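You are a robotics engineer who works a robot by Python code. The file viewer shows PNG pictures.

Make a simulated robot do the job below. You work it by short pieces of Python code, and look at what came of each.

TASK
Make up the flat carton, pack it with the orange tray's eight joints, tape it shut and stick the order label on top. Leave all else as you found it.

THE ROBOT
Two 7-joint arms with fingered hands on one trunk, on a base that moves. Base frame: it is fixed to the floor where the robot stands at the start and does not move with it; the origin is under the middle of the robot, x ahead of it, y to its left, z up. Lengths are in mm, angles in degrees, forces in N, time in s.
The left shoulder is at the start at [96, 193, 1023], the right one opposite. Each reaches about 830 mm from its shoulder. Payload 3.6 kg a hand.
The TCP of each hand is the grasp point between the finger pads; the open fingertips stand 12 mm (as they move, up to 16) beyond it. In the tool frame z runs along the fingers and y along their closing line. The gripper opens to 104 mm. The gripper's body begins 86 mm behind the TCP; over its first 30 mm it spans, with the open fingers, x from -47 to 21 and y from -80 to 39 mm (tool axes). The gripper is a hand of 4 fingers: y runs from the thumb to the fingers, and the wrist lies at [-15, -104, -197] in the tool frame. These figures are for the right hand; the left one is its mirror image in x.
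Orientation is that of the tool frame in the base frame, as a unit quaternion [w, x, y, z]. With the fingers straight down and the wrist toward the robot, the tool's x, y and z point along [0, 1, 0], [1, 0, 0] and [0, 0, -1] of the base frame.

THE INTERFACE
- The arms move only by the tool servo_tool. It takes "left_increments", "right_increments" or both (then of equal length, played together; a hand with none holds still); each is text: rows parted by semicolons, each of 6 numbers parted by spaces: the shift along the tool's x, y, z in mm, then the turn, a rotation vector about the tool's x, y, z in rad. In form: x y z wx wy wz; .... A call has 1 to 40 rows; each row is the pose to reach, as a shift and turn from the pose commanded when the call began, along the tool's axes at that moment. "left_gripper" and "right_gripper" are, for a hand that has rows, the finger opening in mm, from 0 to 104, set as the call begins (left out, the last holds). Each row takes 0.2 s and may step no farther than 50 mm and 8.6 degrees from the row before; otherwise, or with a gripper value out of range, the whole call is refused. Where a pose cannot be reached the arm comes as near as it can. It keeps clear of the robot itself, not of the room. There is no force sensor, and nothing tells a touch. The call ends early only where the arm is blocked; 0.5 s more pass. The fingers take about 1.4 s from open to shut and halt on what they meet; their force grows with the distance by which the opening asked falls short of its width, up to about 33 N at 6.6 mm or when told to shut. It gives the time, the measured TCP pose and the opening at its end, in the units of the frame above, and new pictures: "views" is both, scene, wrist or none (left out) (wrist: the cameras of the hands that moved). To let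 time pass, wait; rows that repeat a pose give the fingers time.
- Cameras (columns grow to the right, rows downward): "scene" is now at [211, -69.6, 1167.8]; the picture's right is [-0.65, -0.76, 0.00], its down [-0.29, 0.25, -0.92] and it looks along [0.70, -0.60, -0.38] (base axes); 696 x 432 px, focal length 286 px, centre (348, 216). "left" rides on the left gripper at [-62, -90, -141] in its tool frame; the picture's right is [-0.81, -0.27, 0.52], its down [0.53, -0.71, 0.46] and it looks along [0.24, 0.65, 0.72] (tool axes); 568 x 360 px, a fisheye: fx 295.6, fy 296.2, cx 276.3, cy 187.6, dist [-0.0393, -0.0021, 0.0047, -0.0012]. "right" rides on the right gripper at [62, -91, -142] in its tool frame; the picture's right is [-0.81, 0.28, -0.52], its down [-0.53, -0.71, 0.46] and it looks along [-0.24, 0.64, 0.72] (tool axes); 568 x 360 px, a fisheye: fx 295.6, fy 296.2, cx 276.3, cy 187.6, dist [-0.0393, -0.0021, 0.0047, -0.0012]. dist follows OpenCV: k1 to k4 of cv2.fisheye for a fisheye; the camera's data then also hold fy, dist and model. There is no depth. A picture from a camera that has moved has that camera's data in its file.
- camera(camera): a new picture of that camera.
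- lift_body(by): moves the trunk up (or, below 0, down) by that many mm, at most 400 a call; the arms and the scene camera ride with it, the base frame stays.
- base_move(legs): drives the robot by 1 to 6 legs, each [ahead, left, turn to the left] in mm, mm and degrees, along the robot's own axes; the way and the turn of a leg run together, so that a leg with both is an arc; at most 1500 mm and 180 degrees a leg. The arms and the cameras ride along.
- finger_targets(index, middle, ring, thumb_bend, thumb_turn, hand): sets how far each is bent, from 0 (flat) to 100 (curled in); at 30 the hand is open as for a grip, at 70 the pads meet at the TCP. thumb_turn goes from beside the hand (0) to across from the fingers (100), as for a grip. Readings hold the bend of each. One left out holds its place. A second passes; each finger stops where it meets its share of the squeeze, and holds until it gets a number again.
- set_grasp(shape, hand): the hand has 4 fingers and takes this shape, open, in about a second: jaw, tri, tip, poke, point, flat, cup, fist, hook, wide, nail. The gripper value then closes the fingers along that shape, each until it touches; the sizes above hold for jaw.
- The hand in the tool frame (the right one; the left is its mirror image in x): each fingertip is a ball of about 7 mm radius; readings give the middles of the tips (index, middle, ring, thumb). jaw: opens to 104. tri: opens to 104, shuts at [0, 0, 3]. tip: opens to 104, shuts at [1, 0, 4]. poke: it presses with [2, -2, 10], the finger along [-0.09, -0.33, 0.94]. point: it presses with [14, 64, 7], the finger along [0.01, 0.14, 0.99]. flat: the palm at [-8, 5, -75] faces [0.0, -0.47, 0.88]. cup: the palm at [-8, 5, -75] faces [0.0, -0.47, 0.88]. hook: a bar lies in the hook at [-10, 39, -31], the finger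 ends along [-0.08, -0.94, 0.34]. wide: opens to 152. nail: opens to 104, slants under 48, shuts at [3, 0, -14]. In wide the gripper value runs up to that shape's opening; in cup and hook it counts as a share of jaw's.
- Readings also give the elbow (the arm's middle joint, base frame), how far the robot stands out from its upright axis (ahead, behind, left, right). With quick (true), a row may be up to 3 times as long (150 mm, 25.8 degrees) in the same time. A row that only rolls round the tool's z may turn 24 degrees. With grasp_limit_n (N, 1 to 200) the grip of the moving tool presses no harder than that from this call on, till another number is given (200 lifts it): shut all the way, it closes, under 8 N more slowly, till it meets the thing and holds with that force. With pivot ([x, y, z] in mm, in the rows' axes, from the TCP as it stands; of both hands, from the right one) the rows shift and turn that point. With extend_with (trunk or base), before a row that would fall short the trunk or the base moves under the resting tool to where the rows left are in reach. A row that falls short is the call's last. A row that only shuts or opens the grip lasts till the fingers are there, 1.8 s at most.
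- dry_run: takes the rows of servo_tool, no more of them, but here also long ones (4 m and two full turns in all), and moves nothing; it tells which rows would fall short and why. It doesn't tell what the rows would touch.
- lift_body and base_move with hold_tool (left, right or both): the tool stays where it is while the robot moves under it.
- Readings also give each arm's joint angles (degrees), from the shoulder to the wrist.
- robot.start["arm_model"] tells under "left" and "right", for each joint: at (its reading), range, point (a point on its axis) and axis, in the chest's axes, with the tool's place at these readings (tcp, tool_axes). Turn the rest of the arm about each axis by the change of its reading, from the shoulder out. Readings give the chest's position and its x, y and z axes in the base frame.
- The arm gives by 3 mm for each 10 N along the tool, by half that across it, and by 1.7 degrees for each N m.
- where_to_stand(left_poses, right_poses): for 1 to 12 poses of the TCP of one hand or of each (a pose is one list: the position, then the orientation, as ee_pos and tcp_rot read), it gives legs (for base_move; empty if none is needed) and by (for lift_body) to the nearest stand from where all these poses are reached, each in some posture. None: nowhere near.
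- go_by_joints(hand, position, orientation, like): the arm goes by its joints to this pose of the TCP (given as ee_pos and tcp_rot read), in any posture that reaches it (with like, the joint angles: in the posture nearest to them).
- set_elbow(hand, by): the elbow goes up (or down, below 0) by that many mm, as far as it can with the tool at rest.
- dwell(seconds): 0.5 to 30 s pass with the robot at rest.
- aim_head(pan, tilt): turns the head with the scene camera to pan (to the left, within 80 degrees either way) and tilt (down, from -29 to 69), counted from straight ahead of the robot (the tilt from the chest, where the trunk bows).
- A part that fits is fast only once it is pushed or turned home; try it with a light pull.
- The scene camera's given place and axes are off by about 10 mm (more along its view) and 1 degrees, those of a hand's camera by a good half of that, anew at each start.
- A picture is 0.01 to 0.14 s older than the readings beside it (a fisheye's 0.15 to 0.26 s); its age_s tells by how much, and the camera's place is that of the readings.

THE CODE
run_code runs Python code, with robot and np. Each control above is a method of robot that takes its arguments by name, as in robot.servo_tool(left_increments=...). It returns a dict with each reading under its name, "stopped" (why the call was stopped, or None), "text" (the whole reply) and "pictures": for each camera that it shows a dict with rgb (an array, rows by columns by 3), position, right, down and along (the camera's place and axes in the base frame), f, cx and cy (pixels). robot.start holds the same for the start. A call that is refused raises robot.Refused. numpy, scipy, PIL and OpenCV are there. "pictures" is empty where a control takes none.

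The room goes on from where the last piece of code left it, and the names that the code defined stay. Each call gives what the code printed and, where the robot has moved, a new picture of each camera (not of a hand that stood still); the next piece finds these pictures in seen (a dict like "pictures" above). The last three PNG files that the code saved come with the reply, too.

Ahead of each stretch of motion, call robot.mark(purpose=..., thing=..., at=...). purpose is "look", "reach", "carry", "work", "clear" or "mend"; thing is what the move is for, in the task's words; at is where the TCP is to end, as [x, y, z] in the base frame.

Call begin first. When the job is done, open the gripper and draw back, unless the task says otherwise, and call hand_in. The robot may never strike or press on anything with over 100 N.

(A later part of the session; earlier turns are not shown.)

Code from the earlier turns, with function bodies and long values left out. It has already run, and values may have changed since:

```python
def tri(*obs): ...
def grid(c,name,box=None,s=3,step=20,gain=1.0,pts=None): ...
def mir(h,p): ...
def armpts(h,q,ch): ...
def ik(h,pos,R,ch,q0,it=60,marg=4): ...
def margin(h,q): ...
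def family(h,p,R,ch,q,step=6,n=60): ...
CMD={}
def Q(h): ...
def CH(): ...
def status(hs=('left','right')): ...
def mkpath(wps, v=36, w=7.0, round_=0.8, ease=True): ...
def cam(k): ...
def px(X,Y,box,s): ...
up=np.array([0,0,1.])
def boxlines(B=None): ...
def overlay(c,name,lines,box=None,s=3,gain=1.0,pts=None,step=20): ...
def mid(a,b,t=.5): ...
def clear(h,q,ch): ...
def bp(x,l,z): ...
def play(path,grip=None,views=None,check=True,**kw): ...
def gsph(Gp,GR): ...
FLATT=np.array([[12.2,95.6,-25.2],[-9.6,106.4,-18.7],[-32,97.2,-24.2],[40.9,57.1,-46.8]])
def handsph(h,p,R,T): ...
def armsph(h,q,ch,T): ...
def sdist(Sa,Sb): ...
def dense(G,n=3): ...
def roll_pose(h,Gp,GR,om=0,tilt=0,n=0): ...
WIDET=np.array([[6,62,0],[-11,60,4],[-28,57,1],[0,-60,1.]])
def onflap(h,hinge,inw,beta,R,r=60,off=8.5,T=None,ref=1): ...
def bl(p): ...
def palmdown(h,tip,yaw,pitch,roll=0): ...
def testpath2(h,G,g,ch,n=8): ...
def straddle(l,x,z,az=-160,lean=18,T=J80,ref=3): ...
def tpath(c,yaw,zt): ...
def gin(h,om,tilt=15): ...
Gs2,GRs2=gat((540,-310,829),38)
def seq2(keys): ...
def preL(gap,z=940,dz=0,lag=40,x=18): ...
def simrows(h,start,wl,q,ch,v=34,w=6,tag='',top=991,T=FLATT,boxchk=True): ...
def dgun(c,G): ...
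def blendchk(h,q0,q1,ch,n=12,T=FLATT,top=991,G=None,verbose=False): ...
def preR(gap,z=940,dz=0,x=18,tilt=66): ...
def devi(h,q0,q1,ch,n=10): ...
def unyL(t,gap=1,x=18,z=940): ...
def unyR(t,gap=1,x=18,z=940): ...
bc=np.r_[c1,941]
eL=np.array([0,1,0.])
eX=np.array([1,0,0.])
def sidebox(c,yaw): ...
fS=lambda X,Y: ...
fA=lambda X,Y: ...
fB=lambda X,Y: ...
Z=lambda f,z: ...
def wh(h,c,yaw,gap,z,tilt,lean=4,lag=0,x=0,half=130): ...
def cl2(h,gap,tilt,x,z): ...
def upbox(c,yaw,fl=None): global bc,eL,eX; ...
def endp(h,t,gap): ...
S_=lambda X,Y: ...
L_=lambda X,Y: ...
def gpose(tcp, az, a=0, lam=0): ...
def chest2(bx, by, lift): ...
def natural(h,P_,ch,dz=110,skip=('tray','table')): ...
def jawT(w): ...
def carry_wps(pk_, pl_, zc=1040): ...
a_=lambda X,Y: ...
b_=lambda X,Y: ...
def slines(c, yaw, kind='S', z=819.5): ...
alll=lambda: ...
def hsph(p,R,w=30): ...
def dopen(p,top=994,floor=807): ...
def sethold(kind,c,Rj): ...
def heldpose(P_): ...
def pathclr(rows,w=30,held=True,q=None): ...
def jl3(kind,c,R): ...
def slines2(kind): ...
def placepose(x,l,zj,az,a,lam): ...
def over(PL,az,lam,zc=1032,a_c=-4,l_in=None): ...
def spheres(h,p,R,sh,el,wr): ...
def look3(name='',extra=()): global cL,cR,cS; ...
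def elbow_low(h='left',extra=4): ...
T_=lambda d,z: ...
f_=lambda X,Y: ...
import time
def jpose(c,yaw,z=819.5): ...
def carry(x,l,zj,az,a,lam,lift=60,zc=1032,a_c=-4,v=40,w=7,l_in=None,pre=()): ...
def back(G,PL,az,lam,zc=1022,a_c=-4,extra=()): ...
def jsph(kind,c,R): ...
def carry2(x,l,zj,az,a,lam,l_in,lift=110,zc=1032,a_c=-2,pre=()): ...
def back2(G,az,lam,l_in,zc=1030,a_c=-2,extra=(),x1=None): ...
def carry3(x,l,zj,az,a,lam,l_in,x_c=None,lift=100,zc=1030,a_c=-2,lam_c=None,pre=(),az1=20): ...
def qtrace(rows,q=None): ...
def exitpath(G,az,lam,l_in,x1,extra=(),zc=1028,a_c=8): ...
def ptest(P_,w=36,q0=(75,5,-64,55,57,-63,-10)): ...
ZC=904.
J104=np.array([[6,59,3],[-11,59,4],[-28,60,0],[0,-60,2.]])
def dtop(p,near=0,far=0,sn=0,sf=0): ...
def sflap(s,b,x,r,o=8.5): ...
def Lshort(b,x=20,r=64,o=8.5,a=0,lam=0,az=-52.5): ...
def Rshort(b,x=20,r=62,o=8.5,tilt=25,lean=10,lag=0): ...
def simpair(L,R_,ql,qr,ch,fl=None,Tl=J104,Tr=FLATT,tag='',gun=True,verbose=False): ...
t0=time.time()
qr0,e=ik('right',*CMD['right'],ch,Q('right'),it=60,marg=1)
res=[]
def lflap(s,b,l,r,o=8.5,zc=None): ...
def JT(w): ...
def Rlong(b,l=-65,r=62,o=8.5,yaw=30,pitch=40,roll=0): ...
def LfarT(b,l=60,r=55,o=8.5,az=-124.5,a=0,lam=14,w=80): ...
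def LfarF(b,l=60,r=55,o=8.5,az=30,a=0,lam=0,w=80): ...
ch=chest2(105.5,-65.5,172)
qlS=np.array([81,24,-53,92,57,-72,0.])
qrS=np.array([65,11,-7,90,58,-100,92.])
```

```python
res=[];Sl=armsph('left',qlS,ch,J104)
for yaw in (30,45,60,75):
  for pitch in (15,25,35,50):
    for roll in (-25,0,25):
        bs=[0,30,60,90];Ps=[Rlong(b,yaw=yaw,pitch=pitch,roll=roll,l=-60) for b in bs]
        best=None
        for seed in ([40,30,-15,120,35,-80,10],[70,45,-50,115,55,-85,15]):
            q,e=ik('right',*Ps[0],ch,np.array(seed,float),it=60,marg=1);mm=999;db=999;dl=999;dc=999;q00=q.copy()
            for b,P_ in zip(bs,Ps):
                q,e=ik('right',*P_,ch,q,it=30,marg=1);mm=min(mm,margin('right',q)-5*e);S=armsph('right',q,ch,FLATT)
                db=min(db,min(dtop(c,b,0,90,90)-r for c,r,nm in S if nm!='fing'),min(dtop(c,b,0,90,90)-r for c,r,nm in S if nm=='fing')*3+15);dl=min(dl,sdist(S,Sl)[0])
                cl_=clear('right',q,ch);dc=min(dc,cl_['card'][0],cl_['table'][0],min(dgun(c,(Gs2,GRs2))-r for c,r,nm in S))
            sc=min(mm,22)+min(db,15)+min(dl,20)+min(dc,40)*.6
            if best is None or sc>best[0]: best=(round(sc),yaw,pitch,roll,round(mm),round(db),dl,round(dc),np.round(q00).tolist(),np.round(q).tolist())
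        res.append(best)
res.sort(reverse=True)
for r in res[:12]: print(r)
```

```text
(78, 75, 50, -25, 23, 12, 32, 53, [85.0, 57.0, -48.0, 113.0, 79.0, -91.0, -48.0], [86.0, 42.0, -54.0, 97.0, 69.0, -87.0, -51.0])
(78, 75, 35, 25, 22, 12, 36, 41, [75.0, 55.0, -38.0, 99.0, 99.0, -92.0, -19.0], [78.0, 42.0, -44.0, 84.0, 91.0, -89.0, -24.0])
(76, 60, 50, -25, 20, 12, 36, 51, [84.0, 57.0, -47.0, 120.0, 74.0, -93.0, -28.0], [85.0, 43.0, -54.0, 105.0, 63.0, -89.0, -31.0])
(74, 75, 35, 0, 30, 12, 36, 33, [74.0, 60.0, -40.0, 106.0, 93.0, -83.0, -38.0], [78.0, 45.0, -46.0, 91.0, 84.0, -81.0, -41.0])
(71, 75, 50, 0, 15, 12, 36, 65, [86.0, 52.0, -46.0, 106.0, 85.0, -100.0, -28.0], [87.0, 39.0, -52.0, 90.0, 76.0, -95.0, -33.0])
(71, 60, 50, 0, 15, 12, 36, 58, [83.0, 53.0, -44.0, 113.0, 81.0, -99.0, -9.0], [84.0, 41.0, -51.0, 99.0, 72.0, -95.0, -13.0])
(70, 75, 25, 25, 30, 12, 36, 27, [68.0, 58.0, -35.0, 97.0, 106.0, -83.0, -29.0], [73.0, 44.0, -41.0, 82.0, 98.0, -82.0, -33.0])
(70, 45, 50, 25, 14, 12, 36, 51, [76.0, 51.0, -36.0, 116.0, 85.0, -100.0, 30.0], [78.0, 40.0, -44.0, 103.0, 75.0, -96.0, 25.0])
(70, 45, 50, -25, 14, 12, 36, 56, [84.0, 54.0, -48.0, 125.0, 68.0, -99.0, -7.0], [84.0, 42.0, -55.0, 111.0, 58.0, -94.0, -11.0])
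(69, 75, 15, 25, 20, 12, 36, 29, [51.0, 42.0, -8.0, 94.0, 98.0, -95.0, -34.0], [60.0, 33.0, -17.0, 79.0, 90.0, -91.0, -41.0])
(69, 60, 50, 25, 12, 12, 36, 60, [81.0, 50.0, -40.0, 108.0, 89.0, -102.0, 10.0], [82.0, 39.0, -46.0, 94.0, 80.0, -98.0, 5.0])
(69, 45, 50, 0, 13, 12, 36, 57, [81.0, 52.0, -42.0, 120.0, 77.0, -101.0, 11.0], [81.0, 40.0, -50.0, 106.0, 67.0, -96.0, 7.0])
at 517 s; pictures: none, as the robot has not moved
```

```python
def rowsfrom(start,wl,h='right',v=36,w=7,round_=0.8):
    keep=CMD[h];CMD[h]=start
    try: return mkpath({h:wl},v,w,round_)[h]
    finally: CMD[h]=keep
KW=dict(tilt=30,lean=12,lag=15)
RS=lambda b,o=8.5: Rshort(b,r=62-18*b/90,o=o,**KW)
q,e=ik('right',*RS(90),ch,qrS,it=60,marg=1);qrS=q;print(np.round(q))
for yaw,pitch,roll in((75,50,-25),(60,50,-25),(60,40,-10),(70,38,0),(50,40,-25)):
    k=dict(yaw=yaw,pitch=pitch,roll=roll,l=-60)
    A0=RS(90);B0=Rlong(0,o=22,**k)
    W=[(A0[0]-eL*62+up*14,A0[1]),(mid(A0,B0,.35)[0]*0+bp(-60,-205,0)+up*(A0[0][2]+40)+(mid(A0,B0,.4)[0]-mid(A0,B0,.4)[0]),mid(A0,B0,.4)[1]),B0]
    # way points given for the middle fingertip
    def tipP(x,l,z,R): return bp(x,l,z)-R@FLATT[1],R
    W=[tipP(12,-152,925,A0[1]),tipP(-70,-172,950,mid(A0,B0,.4)[1]),tipP(-128,-135,965,mid(A0,B0,.8)[1]),B0]
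    rows=rowsfrom(A0,W)
    _,q1=simpair([Lshort(90)],rows,qlS,qrS,ch,(0,0,90,90),tag=f'trans {yaw} {pitch} {roll} n={len(rows)}')
    bs=[0,20,45,70,90];_,q2=simpair([Lshort(90)],[Rlong(b,**k) for b in bs],qlS,q1,ch,[(b,0,90,90) for b in bs],tag='   fold')
```

```text
[  65.   12.   -6.   91.   60. -101.   91.]
trans 75 50 -25 n=28 {'mL': (43, 0, ''), 'mR': (1, 10, ''), 'LR': (24, 0, 'fing/fing'), 'lbox': (23, 0, 'palm'), 'lfing': (-3, 0, 'fing'), 'rbox': (13, 0, 'palm'), 'rfing': (0, 0, 'fing')} 
    L [ 81.  23. -53.  92.  57. -72.   0.] [ 423.  232. 1034.] R [  69.   47.  -24.  115.   70. -106.  -52.] [ 344. -474. 1046.]
   fold {'mL': (43, 0, ''), 'mR': (8, 1, ''), 'LR': (23, 4, 'fing/fing'), 'lbox': (23, 0, 'palm'), 'lfing': (-3, 0, 'fing'), 'rfing': (-1, 0, 'fing')} 
    L [ 81.  23. -53.  92.  57. -72.   0.] [ 423.  232. 1034.] R [ 75.  33. -35.  97.  58. -99. -57.] [ 393. -413. 1033.]
trans 60 50 -25 n=26 {'mL': (43, 0, ''), 'mR': (1, 9, ''), 'LR': (24, 0, 'fing/fing'), 'lbox': (23, 0, 'palm'), 'lfing': (-3, 0, 'fing'), 'rcard': (44, 20, 'fore'), 'rbox': (13, 0, 'palm'), 'rfing': (0, 0, 'fing')} 
    L [ 81.  23. -53.  92.  57. -72.   0.] [ 423.  232. 1034.] R [  68.   48.  -25.  122.   66. -107.  -33.] [ 340. -478. 1046.]
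   fold {'mL': (43, 0, ''), 'mR': (7, 0, ''), 'LR': (27, 4, 'fing/fing'), 'lbox': (23, 0, 'palm'), 'lfing': (-3, 0, 'fing'), 'rfing': (-1, 0, 'fing')} 
    L [ 81.  23. -53.  92.  57. -72.   0.] [ 423.  232. 1034.] R [  73.   35.  -37.  105.   54. -100.  -37.] [ 384. -420. 1028.]
trans 60 40 -10 n=24 {'mL': (43, 0, ''), 'mR': (2, 12, ''), 'LR': (24, 0, 'fing/fing'), 'lbox': (23, 0, 'palm'), 'lfing': (-3, 0, 'fing'), 'rcard': (34, 19, 'fore'), 'rbox': (13, 0, 'palm'), 'rfing': (0, 0, 'fing')} 
    L [ 81.  23. -53.  92.  57. -72.   0.] [ 423.  232. 1034.] R [  56.   44.  -11.  121.   69. -105.  -27.] [ 313. -468. 1007.]
   fold {'mL': (43, 0, ''), 'mR': (10, 1, ''), 'LR': (27, 4, 'fing/fing'), 'lbox': (23, 0, 'palm'), 'lfing': (-3, 0, 'fing'), 'rcard': (41, 0, 'fore'), 'rfing': (-1, 0, 'fing')} 
    L [ 81.  23. -53.  92.  57. -72.   0.] [ 423.  232. 1034.] R [ 63.  33. -24. 106.  57. -98. -31.] [ 355. -417.  994.]
trans 70 38 0 n=24 {'mL': (43, 0, ''), 'mR': (2, 16, ''), 'LR': (24, 0, 'fing/fing'), 'lbox': (23, 0, 'palm'), 'lfing': (-3, 0, 'fing'), 'rcard': (42, 19, 'fore'), 'rbox': (13, 0, 'palm'), 'rfing': (0, 0, 'fing')} 
    L [ 81.  23. -53.  92.  57. -72.   0.] [ 423.  232. 1034.] R [  58.   41.   -9.  112.   75. -109.  -33.] [ 324. -456. 1003.]
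   fold {'mL': (43, 0, ''), 'mR': (6, 0, ''), 'LR': (27, 4, 'fing/fing'), 'lbox': (23, 0, 'palm'), 'lfing': (-3, 0, 'fing'), 'rfing': (-1, 0, 'fing')} 
    L [ 81.  23. -53.  92.  57. -72.   0.] [ 423.  232. 1034.] R [  65.   31.  -21.   96.   63. -101.  -38.] [ 367. -406.  996.]
trans 50 40 -25 n=25 {'mL': (43, 0, ''), 'mR': (3, 10, ''), 'LR': (24, 0, 'fing/fing'), 'lbox': (23, 0, 'palm'), 'lfing': (-3, 0, 'fing'), 'rcard': (23, 23, 'fore'), 'rbox': (13, 0, 'palm'), 'rfing': (0, 0, 'fing')} 
    L [ 81.  23. -53.  92.  57. -72.   0.] [ 423.  232. 1034.] R [  54.   48.  -15.  130.   61. -100.  -24.] [ 299. -483. 1016.]
   fold {'mL': (43, 0, ''), 'mR': (14, 1, ''), 'LR': (27, 4, 'fing/fing'), 'lbox': (23, 0, 'palm'), 'lfing': (-3, 0, 'fing'), 'rcard': (31, 0, 'fore'), 'rfing': (-1, 0, 'fing')} 
    L [ 81.  23. -53.  92.  57. -72.   0.] [ 423.  232. 1034.] R [ 61.  36. -29. 115.  48. -94. -28.] [ 343. -430.  994.]
at 517 s; pictures: none, as the robot has not moved
```

```python
F=family('right',*RS(90),ch,qrS,step=10,n=8)
for f in F[:9]: print(np.round(f),np.round(armpts('right',f,ch)[3]),round(margin('right',f)))
def PD(yaw,pitch,roll): return palmdown('right',np.zeros(3),yaw,pitch,roll)[1]
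for k in (dict(yaw=60,pitch=42,roll=-15,l=-60),dict(yaw=65,pitch=35,roll=10,l=-60),dict(yaw=55,pitch=35,roll=40,l=-60)):
  for q0 in (qrS,F[3]):
    A0=RS(90);B0=Rlong(0,o=22,**k)
    W=[tipP(12,-152,922,A0[1]),tipP(-60,-168,935,PD(40,42,62)),tipP(-125,-130,950,PD(k['yaw']-3,k['pitch']-4,k['roll']*.7+12)),B0]
    rows=rowsfrom(A0,W)
    _,q1=simpair([Lshort(90)],rows,qlS,q0,ch,(0,0,90,90),tag=f'trans {k} n={len(rows)}')
    bs=[0,20,45,70,90];_,q2=simpair([Lshort(90)],[Rlong(b,**k) for b in bs],qlS,q1,ch,[(b,0,90,90) for b in bs],tag='   fold')
```

```text
[  65.   12.   -6.   91.   60. -101.   91.] [ 388. -316.  971.] 14
[ 66.  16. -11.  91.  65. -97.  94.] [ 387. -338.  978.] 18
[ 67.  21. -17.  91.  69. -92.  96.] [ 387. -359.  987.] 23
[ 69.  25. -22.  91.  74. -87.  97.] [ 387. -379.  998.] 28
[ 71.  29. -28.  91.  78. -82.  98.] [ 387. -397. 1012.] 33
[ 74.  33. -34.  91.  83. -78.  99.] [ 388. -412. 1026.] 37
[ 77.  36. -41.  91.  87. -73. 100.] [ 389. -426. 1042.] 42
[ 80.  39. -47.  91.  91. -69. 100.] [ 391. -437. 1059.] 46
[ 84.  42. -54.  91.  95. -65.  99.] [ 392. -447. 1075.] 50
trans {'yaw': 60, 'pitch': 42, 'roll': -15, 'l': -60} n=25 {'mL': (43, 0, ''), 'mR': (8, 13, ''), 'LR': (24, 0, 'fing/fing'), 'lbox': (23, 0, 'palm'), 'lfing': (-3, 0, 'fing'), 'rcard': (27, 21, 'fore'), 'rbox': (13, 1, 'palm'), 'rfing': (0, 16, 'fing')} 
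    L [ 81.  23. -53.  92.  57. -72.   0.] [ 423.  232. 1034.] R [  58.   45.  -14.  122.   67. -105.  -30.] [ 317. -470. 1013.]
   fold {'mL': (43, 0, ''), 'mR': (9, 0, ''), 'LR': (27, 4, 'fing/fing'), 'lbox': (23, 0, 'palm'), 'lfing': (-3, 0, 'fing'), 'rcard': (42, 0, 'fore'), 'rfing': (-1, 0, 'fing')} 
    L [ 81.  23. -53.  92.  57. -72.   0.] [ 423.  232. 1034.] R [ 65.  34. -27. 106.  55. -98. -34.] [ 360. -418.  999.]
trans {'yaw': 60, 'pitch': 42, 'roll': -15, 'l': -60} n=25 {'mL': (43, 0, ''), 'mR': (19, 14, ''), 'LR': (24, 0, 'fing/fing'), 'lbox': (23, 0, 'palm'), 'lfing': (-3, 0, 'fing'), 'rcard': (18, 20, 'fore'), 'rbox': (13, 1, 'palm'), 'rfing': (0, 16, 'fing')} 
    L [ 81.  23. -53.  92.  57. -72.   0.] [ 423.  232. 1034.] R [ 63.  54. -23. 122.  73. -96. -26.] [ 310. -501. 1052.]
   fold {'mL': (43, 0, ''), 'mR': (18, 1, ''), 'LR': (27, 4, 'fing/fing'), 'lbox': (23, 0, 'palm'), 'lfing': (-3, 0, 'fing'), 'rcard': (33, 0, 'fore'), 'rfing': (-1, 0, 'fing')} 
    L [ 81.  23. -53.  92.  57. -72.   0.] [ 423.  232. 1034.] R [ 69.  40. -35. 106.  61. -92. -30.] [ 362. -442. 1024.]
trans {'yaw': 65, 'pitch': 35, 'roll': 10, 'l': -60} n=22 {'mL': (43, 0, ''), 'mR': (8, 21, ''), 'LR': (24, 0, 'fing/fing'), 'lbox': (23, 0, 'palm'), 'lfing': (-3, 0, 'fing'), 'rcard': (33, 18, 'fore'), 'rbox': (13, 1, 'palm'), 'rfing': (0, 0, 'fing')} 
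    L [ 81.  23. -53.  92.  57. -72.   0.] [ 423.  232. 1034.] R [  55.   40.   -6.  113.   77. -107.  -20.] [ 313. -454.  993.]
   fold {'mL': (43, 0, ''), 'mR': (8, 0, ''), 'LR': (27, 4, 'fing/fing'), 'lbox': (23, 0, 'palm'), 'lfing': (-3, 0, 'fing'), 'rfing': (-1, 0, 'fing')} 
    L [ 81.  23. -53.  92.  57. -72.   0.] [ 423.  232. 1034.] R [  62.   31.  -18.   98.   66. -100.  -26.] [ 354. -407.  985.]
trans {'yaw': 65, 'pitch': 35, 'roll': 10, 'l': -60} n=22 {'mL': (43, 0, ''), 'mR': (19, 21, ''), 'LR': (24, 0, 'fing/fing'), 'lbox': (23, 0, 'palm'), 'lfing': (-3, 0, 'fing'), 'rcard': (18, 18, 'fore'), 'rbox': (13, 1, 'palm'), 'rfing': (0, 0, 'fing')} 
    L [ 81.  23. -53.  92.  57. -72.   0.] [ 423.  232. 1034.] R [ 58.  51. -16. 113.  84. -96. -18.] [ 303. -493. 1032.]
   fold {'mL': (43, 0, ''), 'mR': (18, 1, ''), 'LR': (27, 4, 'fing/fing'), 'lbox': (23, 0, 'palm'), 'lfing': (-3, 0, 'fing'), 'rcard': (30, 0, 'fore'), 'rfing': (-1, 0, 'fing')} 
    L [ 81.  23. -53.  92.  57. -72.   0.] [ 423.  232. 1034.] R [ 65.  38. -28.  98.  73. -92. -23.] [ 353. -438. 1011.]
trans {'yaw': 55, 'pitch': 35, 'roll': 40, 'l': -60} n=18 {'mL': (43, 0, ''), 'mR': (6, 17, ''), 'LR': (24, 0, 'fing/fing'), 'lbox': (23, 0, 'palm'), 'lfing': (-3, 0, 'fing'), 'rcard': (33, 14, 'fore'), 'rbox': (13, 0, 'palm'), 'rfing': (0, 0, 'fing')} 
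    L [ 81.  23. -53.  92.  57. -72.   0.] [ 423.  232. 1034.] R [  50.   35.    1.  115.   82. -109.   16.] [ 302. -437.  970.]
   fold {'mL': (43, 0, ''), 'mR': (6, 0, ''), 'LR': (27, 4, 'fing/fing'), 'lbox': (23, 0, 'palm'), 'lfing': (-3, 0, 'fing'), 'rfing': (-1, 0, 'fing')} 
    L [ 81.  23. -53.  92.  57. -72.   0.] [ 423.  232. 1034.] R [  57.   28.  -12.  101.   71. -102.   10.] [ 341. -396.  966.]
trans {'yaw': 55, 'pitch': 35, 'roll': 40, 'l': -60} n=18 {'mL': (43, 0, ''), 'mR': (21, 17, ''), 'LR': (24, 0, 'fing/fing'), 'lbox': (23, 0, 'palm'), 'lfing': (-3, 0, 'fing'), 'rcard': (10, 14, 'fore'), 'rbox': (13, 0, 'palm'), 'rfing': (0, 0, 'fing')} 
    L [ 81.  23. -53.  92.  57. -72.   0.] [ 423.  232. 1034.] R [ 52.  50. -11. 115.  91. -94.  17.] [ 286. -492. 1018.]
   fold {'mL': (43, 0, ''), 'mR': (21, 1, ''), 'LR': (27, 4, 'fing/fing'), 'lbox': (23, 0, 'palm'), 'lfing': (-3, 0, 'fing'), 'rcard': (23, 0, 'fore'), 'rfing': (-1, 0, 'fing')} 
    L [ 81.  23. -53.  92.  57. -72.   0.] [ 423.  232. 1034.] R [ 61.  38. -24. 101.  80. -90.  12.] [ 339. -439.  999.]
at 517 s; pictures: none, as the robot has not moved
```

```python
ch=CH()
ql0,e=ik('left',*Lshort(0),ch,np.array([70,35,-50,100,60,-70,5.]),it=60,marg=1)
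bs=[(0,0),(18,18),(35,35),(35,60),(40,88),(65,90),(90,90)]
for KW in (dict(tilt=22,lean=10,lag=5),dict(tilt=30,lean=12,lag=15)):
  RS=lambda b,o=8.5: Rshort(b,r=62-18*b/90,o=o,**KW)
  qlS,qrS=simpair([Lshort(a) for a,b in bs],[RS(b) for a,b in bs],ql0,Q('right'),ch,[(0,0,a,b) for a,b in bs],tag=f'short {KW}')
  for k in (dict(yaw=60,pitch=42,roll=-15,l=-60),dict(yaw=72,pitch=45,roll=0,l=-60),dict(yaw=60,pitch=48,roll=25,l=-60)):
    A0=RS(90);B0=Rlong(0,o=22,**k)
    W=[tipP(12,-152,922,A0[1]),tipP(-60,-172,935,PD(46,52,62)),tipP(-128,-135,950,PD(k['yaw']-3,k['pitch'],k['roll']*.7+12)),B0]
    rows=rowsfrom(A0,W)
    _,q1=simpair([Lshort(90)],rows,qlS,qrS,ch,(0,0,90,90),tag=f'trans {k} n={len(rows)}')
    b2=[0,20,45,70,90];_,q2=simpair([Lshort(90)],[Rlong(b,**k) for b in b2],qlS,q1,ch,[(b,0,90,90) for b in b2],tag='   fold')
```

```text
short {'tilt': 22, 'lean': 10, 'lag': 5} {'mL': (44, 6, ''), 'mR': (11, 1, ''), 'LR': (18, 6, 'fing/fing'), 'lbox': (23, 6, 'palm'), 'lfing': (-8, 0, 'fing'), 'rbox': (34, 6, 'palm'), 'rfing': (-1, 2, 'fing')} 
    L [ 70.  21. -57.  80.  56. -62.  -7.] [ 396.  217. 1087.] R [  68.   11.  -14.   61.   60. -100.   72.] [ 402. -307. 1082.]
trans {'yaw': 60, 'pitch': 42, 'roll': -15, 'l': -60} n=24 {'mL': (44, 0, ''), 'mR': (10, 10, ''), 'LR': (26, 0, 'fing/fing'), 'lbox': (23, 0, 'palm'), 'lfing': (-3, 0, 'fing'), 'rbox': (33, 0, 'palm'), 'rfing': (0, 0, 'fing')} 
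    L [ 70.  21. -57.  80.  56. -62.  -7.] [ 396.  217. 1087.] R [ 45.  45. -20. 115.  61. -93. -35.] [ 277. -471. 1070.]
   fold {'mL': (44, 0, ''), 'mR': (21, 1, ''), 'LR': (27, 4, 'fing/fing'), 'lbox': (23, 0, 'palm'), 'lfing': (-3, 0, 'fing'), 'rfing': (-1, 0, 'fing')} 
    L [ 70.  21. -57.  80.  56. -62.  -7.] [ 396.  217. 1087.] R [ 54.  32. -31.  97.  51. -87. -40.] [ 329. -410. 1054.]
trans {'yaw': 72, 'pitch': 45, 'roll': 0, 'l': -60} n=23 {'mL': (44, 0, ''), 'mR': (9, 14, ''), 'LR': (26, 0, 'fing/fing'), 'lbox': (23, 0, 'palm'), 'lfing': (-3, 0, 'fing'), 'rbox': (33, 0, 'palm'), 'rfing': (0, 0, 'fing')} 
    L [ 70.  21. -57.  80.  56. -62.  -7.] [ 396.  217. 1087.] R [  53.   41.  -22.  104.   68. -103.  -38.] [ 311. -454. 1078.]
   fold {'mL': (44, 0, ''), 'mR': (12, 0, ''), 'LR': (27, 4, 'fing/fing'), 'lbox': (23, 0, 'palm'), 'lfing': (-3, 0, 'fing'), 'rfing': (-1, 0, 'fing')} 
    L [ 70.  21. -57.  80.  56. -62.  -7.] [ 396.  217. 1087.] R [ 62.  28. -32.  83.  58. -95. -44.] [ 362. -391. 1073.]
trans {'yaw': 60, 'pitch': 48, 'roll': 25, 'l': -60} n=19 {'mL': (44, 0, ''), 'mR': (5, 17, ''), 'LR': (26, 0, 'fing/fing'), 'lbox': (23, 0, 'palm'), 'lfing': (-3, 0, 'fing'), 'rbox': (33, 0, 'palm'), 'rfing': (0, 0, 'fing')} 
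    L [ 70.  21. -57.  80.  56. -62.  -7.] [ 396.  217. 1087.] R [  52.   37.  -18.  104.   70. -110.   -2.] [ 316. -436. 1064.]
   fold {'mL': (44, 0, ''), 'mR': (5, 0, ''), 'LR': (27, 4, 'fing/fing'), 'lbox': (23, 0, 'palm'), 'lfing': (-3, 0, 'fing'), 'rfing': (-1, 0, 'fing')} 
    L [ 70.  21. -57.  80.  56. -62.  -7.] [ 396.  217. 1087.] R [  60.   26.  -28.   85.   60. -101.   -9.] [ 359. -382. 1063.]
short {'tilt': 30, 'lean': 12, 'lag': 15} {'mL': (44, 6, ''), 'mR': (19, 1, ''), 'LR': (16, 6, 'fing/fing'), 'lbox': (23, 6, 'palm'), 'lfing': (-8, 0, 'fing'), 'rbox': (13, 5, 'palm'), 'rfing': (-1, 3, 'fing')} 
    L [ 70.  21. -57.  80.  56. -62.  -7.] [ 396.  217. 1087.] R [ 55.  12.  -9.  79.  59. -91.  81.] [ 358. -316. 1033.]
trans {'yaw': 60, 'pitch': 42, 'roll': -15, 'l': -60} n=25 {'mL': (44, 0, ''), 'mR': (10, 10, ''), 'LR': (24, 0, 'fing/fing'), 'lbox': (23, 0, 'palm'), 'lfing': (-3, 0, 'fing'), 'rbox': (13, 1, 'palm'), 'rfing': (0, 0, 'fing')} 
    L [ 70.  21. -57.  80.  56. -62.  -7.] [ 396.  217. 1087.] R [ 46.  46. -20. 115.  62. -93. -35.] [ 277. -473. 1073.]
   fold {'mL': (44, 0, ''), 'mR': (21, 1, ''), 'LR': (27, 4, 'fing/fing'), 'lbox': (23, 0, 'palm'), 'lfing': (-3, 0, 'fing'), 'rfing': (-1, 0, 'fing')} 
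    L [ 70.  21. -57.  80.  56. -62.  -7.] [ 396.  217. 1087.] R [ 54.  33. -31.  97.  52. -87. -40.] [ 329. -411. 1055.]
trans {'yaw': 72, 'pitch': 45, 'roll': 0, 'l': -60} n=24 {'mL': (44, 0, ''), 'mR': (9, 12, ''), 'LR': (24, 0, 'fing/fing'), 'lbox': (23, 0, 'palm'), 'lfing': (-3, 0, 'fing'), 'rbox': (13, 0, 'palm'), 'rfing': (0, 0, 'fing')} 
    L [ 70.  21. -57.  80.  56. -62.  -7.] [ 396.  217. 1087.] R [  54.   42.  -23.  104.   68. -102.  -38.] [ 310. -456. 1079.]
   fold {'mL': (44, 0, ''), 'mR': (13, 1, ''), 'LR': (27, 4, 'fing/fing'), 'lbox': (23, 0, 'palm'), 'lfing': (-3, 0, 'fing'), 'rfing': (-1, 0, 'fing')} 
    L [ 70.  21. -57.  80.  56. -62.  -7.] [ 396.  217. 1087.] R [ 62.  29. -32.  83.  59. -95. -44.] [ 362. -392. 1074.]
trans {'yaw': 60, 'pitch': 48, 'roll': 25, 'l': -60} n=20 {'mL': (44, 0, ''), 'mR': (6, 19, ''), 'LR': (24, 0, 'fing/fing'), 'lbox': (23, 0, 'palm'), 'lfing': (-3, 0, 'fing'), 'rbox': (13, 1, 'palm'), 'rfing': (0, 0, 'fing')} 
    L [ 70.  21. -57.  80.  56. -62.  -7.] [ 396.  217. 1087.] R [  53.   37.  -19.  104.   70. -109.   -2.] [ 316. -438. 1066.]
   fold {'mL': (44, 0, ''), 'mR': (6, 0, ''), 'LR': (27, 4, 'fing/fing'), 'lbox': (23, 0, 'palm'), 'lfing': (-3, 0, 'fing'), 'rfing': (-1, 0, 'fing')} 
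    L [ 70.  21. -57.  80.  56. -62.  -7.] [ 396.  217. 1087.] R [  60.   27.  -29.   85.   61. -101.   -9.] [ 359. -383. 1065.]
at 517 s; pictures: none, as the robot has not moved
```

```python
KW=dict(tilt=24,lean=10,lag=8);KL=dict(yaw=60,pitch=42,roll=-15,l=-65)
qrN=np.array([54,32,-31,97,51,-87,-40.]);RN=Rlong(90,**KL)
chL=chest2(105.5,-65.5,170)
o=testpath2('right',tpath(bc,37.5,906),gin('right',-25,15),chL,n=5);resT=o[0][4];g_=gin('right',-25,15)
GP=dense(tpath(bc,37.5,906),2);print(len(GP))
sw=[]
for i in range(0,5):
    sw+=gsph(*GP[i])+armsph('right',resT[i],chL,WIDET)
print([bl(g[0]) for g in GP[:6]])
for name,f,kw in (('T',LfarT,dict(az=-124.5,lam=-14)),('T',LfarT,dict(az=-110,lam=-14)),('T',LfarT,dict(az=-124.5,lam=-14,a=12)),('F',LfarF,dict(az=30,lam=0)),('F',LfarF,dict(az=15,lam=10)),('F',LfarF,dict(az=15,lam=10,a=12))):
    A0=Lshort(90);B0=f(0,o=20,**kw)
    W=[(A0[0]+up*60,A0[1]),(bp(35,40,1022),mid(A0,B0,.45)[1]),(B0[0]+up*58,B0[1]),B0]
    rows=rowsfrom(A0,W,'left')
    q1,_=simpair(rows,[RN],qlS,qrN,ch,(90,0,90,90),Tl=JT(80),tag=f'{name} {kw} trans n={len(rows)}')
    b2=[0,20,45,70,90];q2,_=simpair([f(b,**kw) for b in b2],[RN],q1,qrN,ch,[(90,b,90,90) for b in b2],Tl=JT(80),tag='   fold')
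    q3,e=ik('left',*f(90,**kw),chL,q2,it=60,marg=1);print('   low trunk',np.round(q3),round(margin('left',q3)),'gun sweep',sdist(armsph('left',q3,chL,JT(80)),sw),{k:v for k,v in clear('left',q3,chL).items() if v[0]<60},[bl(f(90,**kw)[0]+f(90,**kw)[1]@mir('left',t)).tolist() for t in JT(80)])
```

```text
15
[array([   0., -143.,  858.]), array([   0., -143.,  884.]), array([   0., -143.,  909.]), array([   0., -133.,  913.]), array([  -0., -122.,  917.]), array([  0., -61., 917.])]
T {'az': -124.5, 'lam': -14} trans n=16 {'mL': (24, 13, ''), 'mR': (28, 0, ''), 'LR': (33, 0, 'fing/fing'), 'lbox': (28, 0, 'palm'), 'lfing': (0, 15, 'fing'), 'rfing': (2, 15, 'fing')} 
    L [  83.   17.  -54.   52.   93.  -89. -103.] [ 433.  199. 1148.] R [ 54.  32. -30.  96.  52. -87. -41.] [ 330. -411. 1055.]
   fold {'mL': (27, 0, ''), 'mR': (28, 0, ''), 'LR': (41, 4, 'fing/fing'), 'lbox': (39, 0, 'palm'), 'lfing': (-10, 0, 'fing'), 'rfing': (0, 4, 'fing')} 
    L [ 73.  20. -56.  71.  89. -81. -91.] [ 406.  215. 1101.] R [ 54.  32. -30.  96.  52. -87. -41.] [ 330. -411. 1055.]
   low trunk [ 84.  24. -52.  84.  91. -86. -80.] 29 gun sweep (105, 'fing', 'wrist') {} [[-57.0, 36.0, 913.0], [-52.0, 21.0, 917.0], [-47.0, 6.0, 924.0], [35.0, 60.0, 915.0]]
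T {'az': -110, 'lam': -14} trans n=14 {'mL': (32, 10, ''), 'mR': (28, 0, ''), 'LR': (33, 0, 'fing/fing'), 'lbox': (28, 0, 'palm'), 'lfing': (-1, 13, 'fing'), 'rfing': (2, 13, 'fing')} 
    L [ 81.  20. -53.  60.  89. -80. -87.] [ 424.  214. 1136.] R [ 54.  32. -30.  96.  52. -87. -41.] [ 330. -411. 1055.]
   fold {'mL': (36, 0, ''), 'mR': (28, 0, ''), 'LR': (26, 4, 'fing/fing'), 'lbox': (39, 0, 'palm'), 'lfing': (-10, 0, 'fing'), 'rfing': (0, 4, 'fing')} 
    L [ 72.  22. -56.  77.  84. -72. -76.] [ 398.  226. 1095.] R [ 54.  32. -30.  96.  52. -87. -41.] [ 330. -411. 1055.]
   low trunk [ 82.  26. -53.  89.  85. -79. -65.] 36 gun sweep (90, 'fing', 'gun') {} [[-48.0, 14.0, 913.0], [-39.0, -0.0, 917.0], [-31.0, -13.0, 924.0], [35.0, 60.0, 915.0]]
T {'az': -124.5, 'lam': -14, 'a': 12} trans n=16 {'mL': (28, 12, ''), 'mR': (28, 0, ''), 'LR': (33, 0, 'fing/fing'), 'lbox': (28, 0, 'palm'), 'lfing': (-5, 14, 'fing'), 'rfing': (2, 15, 'fing')} 
    L [ 83.  19. -59.  63.  84. -83. -92.] [ 429.  209. 1145.] R [ 54.  32. -30.  96.  52. -87. -41.] [ 330. -411. 1055.]
   fold {'mL': (32, 0, ''), 'mR': (28, 0, ''), 'LR': (37, 3, 'fing/fing'), 'lbox': (39, 0, 'palm'), 'lfing': (-8, 4, 'fing'), 'rfing': (0, 4, 'fing')} 
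    L [ 75.  21. -63.  78.  79. -77. -81.] [ 409.  216. 1107.] R [ 54.  32. -30.  96.  52. -87. -41.] [ 330. -411. 1055.]
   low trunk [ 86.  24. -59.  90.  80. -85. -71.] 30 gun sweep (101, 'palm', 'wrist') {} [[-53.0, 32.0, 894.0], [-48.0, 17.0, 897.0], [-44.0, 2.0, 904.0], [35.0, 60.0, 915.0]]
F {'az': 30, 'lam': 0} trans n=18 {'mL': (6, 14, ''), 'mR': (28, 0, ''), 'LR': (33, 0, 'fing/fing'), 'lbox': (28, 0, 'palm'), 'lfing': (1, 17, 'fing'), 'rfing': (2, 17, 'fing')} 
    L [  71.   15.  -57.   91.   14. -104.   78.] [ 404.  187. 1087.] R [ 54.  32. -30.  96.  52. -87. -41.] [ 330. -411. 1055.]
   fold {'mL': (5, 2, ''), 'mR': (28, 0, ''), 'lbox': (35, 0, 'palm'), 'lfing': (-7, 0, 'fing'), 'rfing': (0, 4, 'fing')} 
    L [  64.   12.  -63.   97.    9. -108.   86.] [ 382.  167. 1054.] R [ 54.  32. -30.  96.  52. -87. -41.] [ 330. -411. 1055.]
   low trunk [  92.   17.  -77.  107.   33. -114.  103.] 1 gun sweep (-5, 'cam', 'fore') {} [[32.0, 44.0, 916.0], [35.0, 60.0, 915.0], [37.0, 76.0, 918.0], [-61.0, 62.0, 916.0]]
F {'az': 15, 'lam': 10} trans n=16 {'mL': (22, 12, ''), 'mR': (28, 0, ''), 'LR': (33, 0, 'fing/fing'), 'lbox': (26, 15, 'palm'), 'lfing': (4, 0, 'fing'), 'rfing': (2, 15, 'fing')} 
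    L [ 64.  26. -50. 102.  22. -88.  68.] [ 371.  246. 1072.] R [ 54.  32. -30.  96.  52. -87. -41.] [ 330. -411. 1055.]
   fold {'mL': (21, 2, ''), 'mR': (28, 0, ''), 'lbox': (28, 0, 'palm'), 'lfing': (-5, 0, 'fing'), 'rfing': (0, 4, 'fing')} 
    L [ 57.  23. -57. 110.  12. -92.  77.] [ 348.  229. 1039.] R [ 54.  32. -30.  96.  52. -87. -41.] [ 330. -411. 1055.]
   low trunk [  68.   21.  -52.  120.   16. -106.   75.] 9 gun sweep (51, 'cam', 'fore') {} [[28.0, 45.0, 918.0], [35.0, 60.0, 915.0], [41.0, 76.0, 915.0], [-57.0, 87.0, 918.0]]
F {'az': 15, 'lam': 10, 'a': 12} trans n=15 {'mL': (19, 11, ''), 'mR': (28, 0, ''), 'LR': (33, 0, 'fing/fing'), 'lbox': (28, 0, 'palm'), 'lfing': (5, 0, 'fing'), 'rfing': (2, 14, 'fing')} 
    L [ 71.  25. -49.  93.  37. -90.  63.] [ 393.  242. 1098.] R [ 54.  32. -30.  96.  52. -87. -41.] [ 330. -411. 1055.]
   fold {'mL': (20, 2, ''), 'mR': (28, 0, ''), 'lbox': (33, 0, 'palm'), 'lfing': (-1, 0, 'fing'), 'rfing': (0, 4, 'fing')} 
    L [ 63.  23. -55. 104.  30. -93.  73.] [ 370.  231. 1062.] R [ 54.  32. -30.  96.  52. -87. -41.] [ 330. -411. 1055.]
   low trunk [  74.   22.  -49.  113.   34. -106.   75.] 9 gun sweep (63, 'cam', 'fore') {} [[28.0, 45.0, 918.0], [35.0, 60.0, 915.0], [42.0, 75.0, 915.0], [-53.0, 89.0, 937.0]]
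at 517 s; pictures: none, as the robot has not moved
```

```python
p,R=CMD['left'];x0,l0,z0=bl(p)
E=gpose(bp(12,28,1020),-56,2,0)
W=[(bp(x0+3,l0+6,z0+32),R),gpose(bp(-30,-22,945),-76,4,2),E]
path=mkpath({'left':W},[24,36,38],7);pathclr(path['left'],38,held=False)
robot.mark(purpose='clear',thing='packed carton',at=[float(x) for x in E[0]])
play(path)
status()
cS=cam('scene');cL=cam('left');cR=cam('right')
overlay(cL,'l.png',[],(180,60,480,360),4,gain=2.2);overlay(cR,'r.png',boxlines(),(190,130,400,350),5,gain=2.2);overlay(cS,'s.png',boxlines(),(220,130,420,330),5,gain=1.8)
```

```text
8 rows marg 24 {'hand': (5, 'h13', 0), 'arm': (24, 'fore', 0), 'right': (52, 1), 'lwall': (186, 'fore', 7), 'sill': (211, 'fore', 7)} [ 79.  25. -54.  91.  64. -76.  -3.]
left tcp [ 642.3  -53.7 1022.6] err [-0.2 -0.4  2.6] rot [-0.2 -0.2 -0.3] q [ 80.  26. -56.  92.  66. -74.  -3.] el [416.4, 239.9, 1137.9] w 38.2 {}
right tcp [ 716.4 -153.8 1050.5] err [ 0.6 -1.1  0.3] rot [ 0.  -0.1  0. ] q [  83.   12.  -16.   42.   59. -100.   56.] el [441.3, -313.8, 1156.4] w 96.0 {}
t 519.0 base [105.5, -65.5, 0.1] chest [130.1, -63.5, 1265.5]
at 519 s; pictures: scene, left, l.png, r.png, s.png
```

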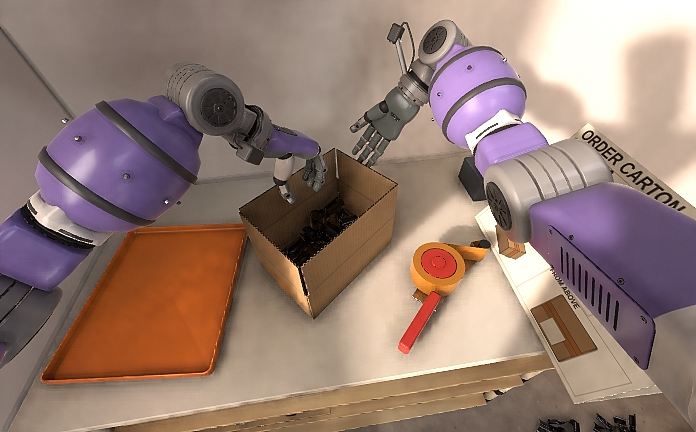

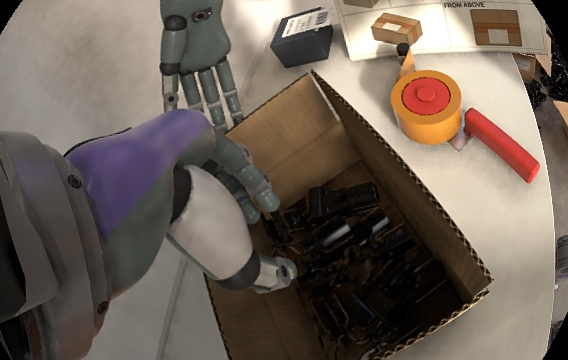

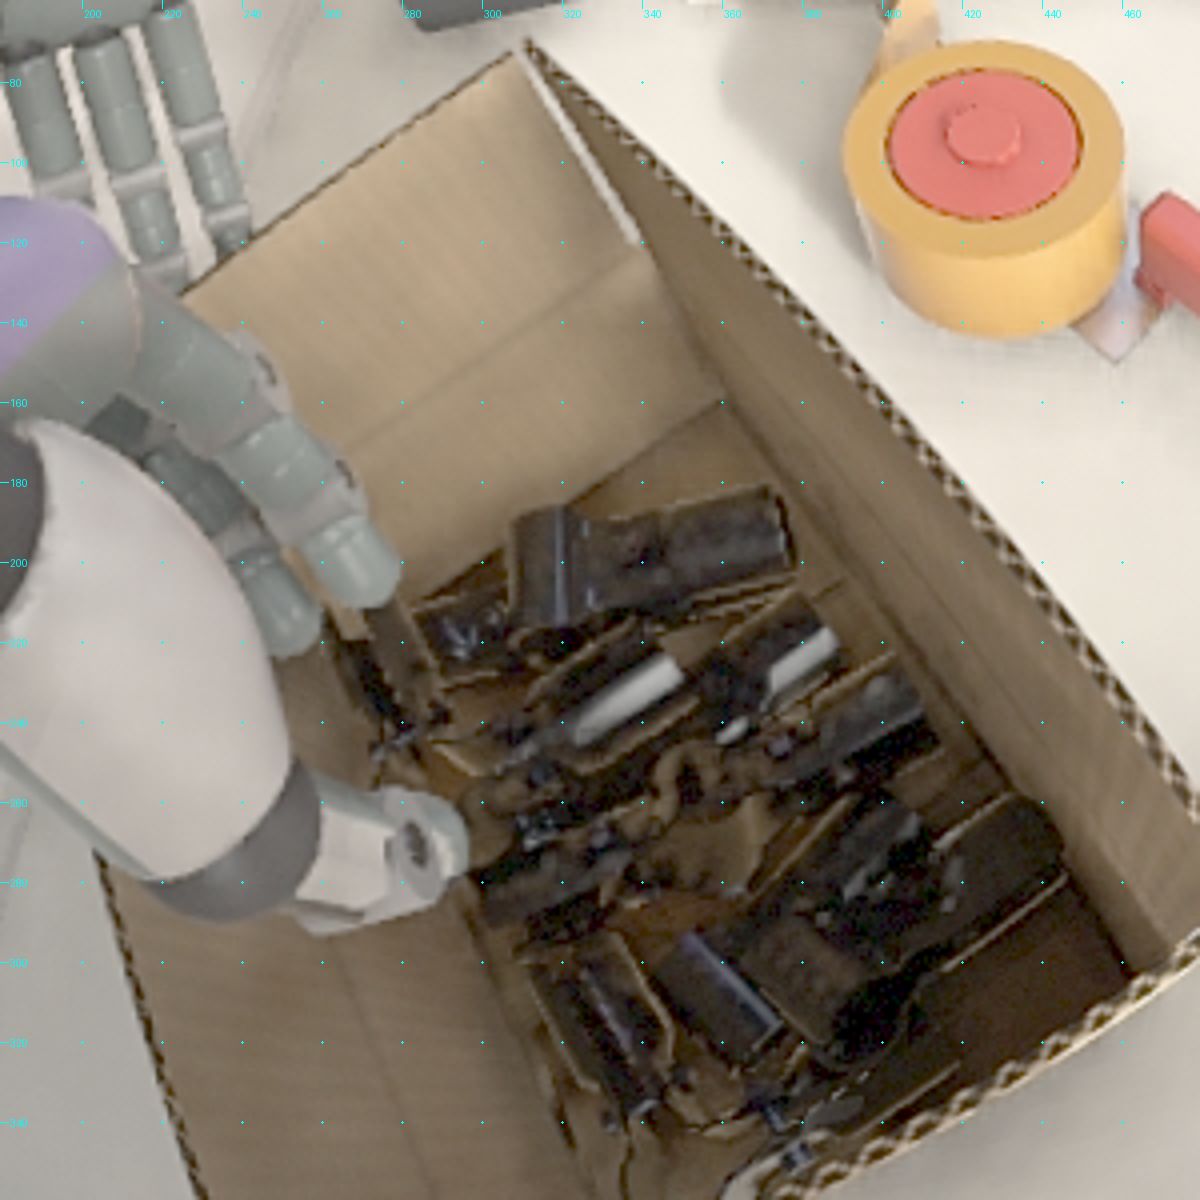

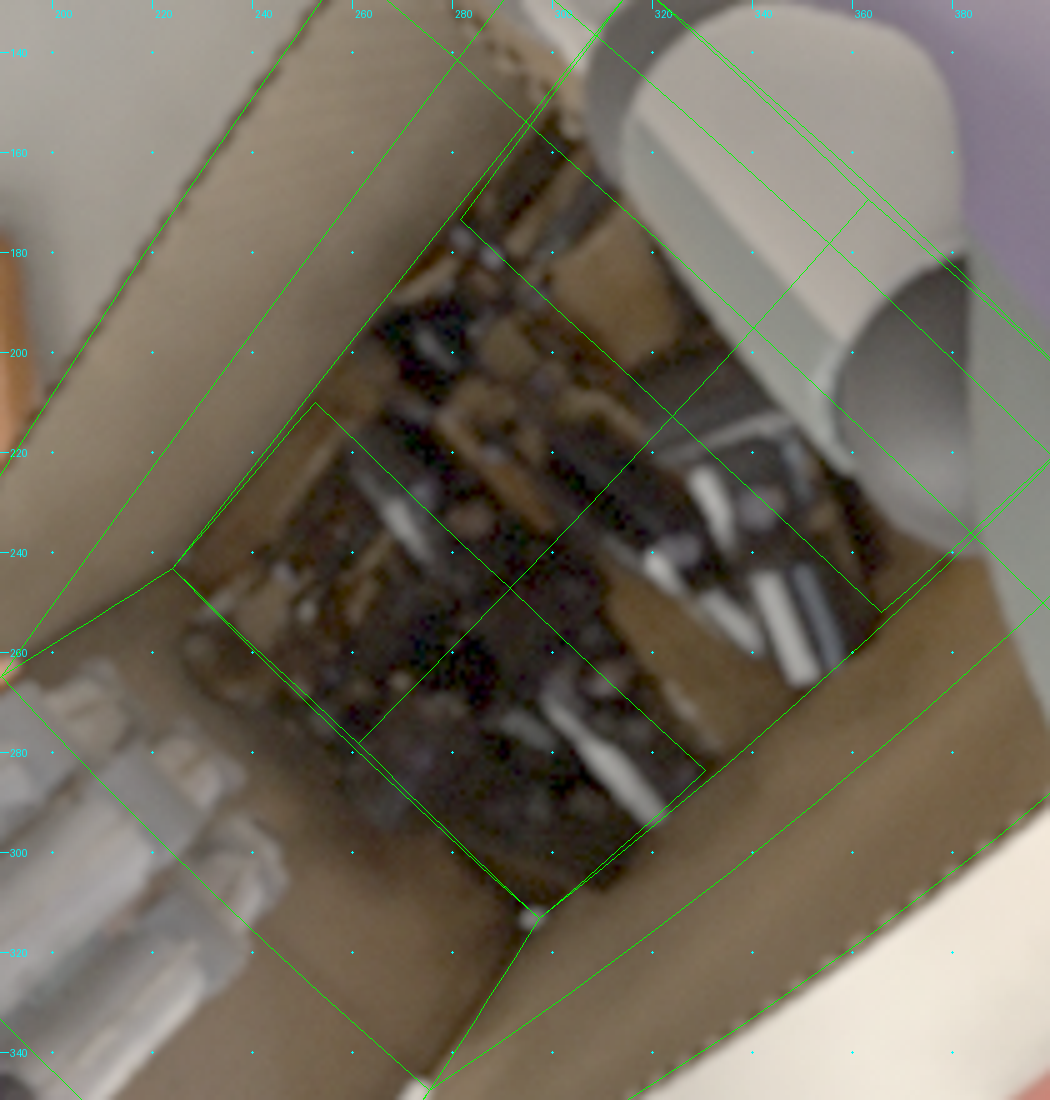

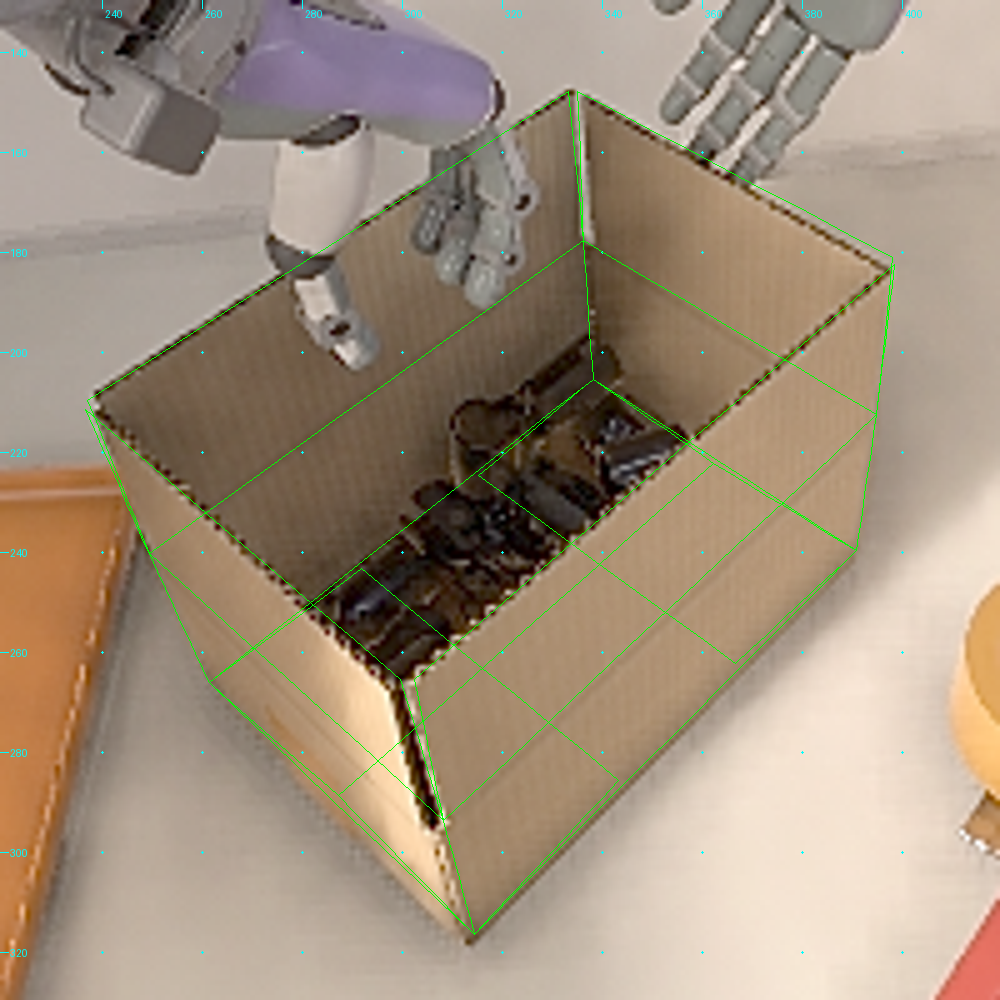

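```python
BL_=(180,60);BR_=(190,130);BS_=(220,130)
def t2(l,r): 
    p,e=tri((cL,*px(*l,BL_,4)),(cR,*px(*r,BR_,5)));return bl(p),e
print('T1 bolt',t2((648,552),(762,510)))
print('T1 end',t2((780,525),(840,668)))
print('La end',t2((680,668),(650,555)))
print('T2 head',t2((830,1000),(405,785)))
print('S3 end',t2((925,715),(690,790)))
cR2=cR;grid(cR,'r.png',(230,250,330,330),10,gain=3.0);grid(cL,'l.png',(330,250,470,360),8,gain=3.0)
```

```text
T1 bolt (array([-33., -59., 862.]), [0.1, 0.1])
T1 end (array([-74., -41., 861.]), [3.7, 3.7])
La end (array([-21., -25., 853.]), [0.3, 0.3])
T2 head (array([-15.,  86., 858.]), [3.7, 3.7])
S3 end (array([-78.,  28., 840.]), [2.8, 2.8])
at 519 s; pictures: r.png, l.png
```

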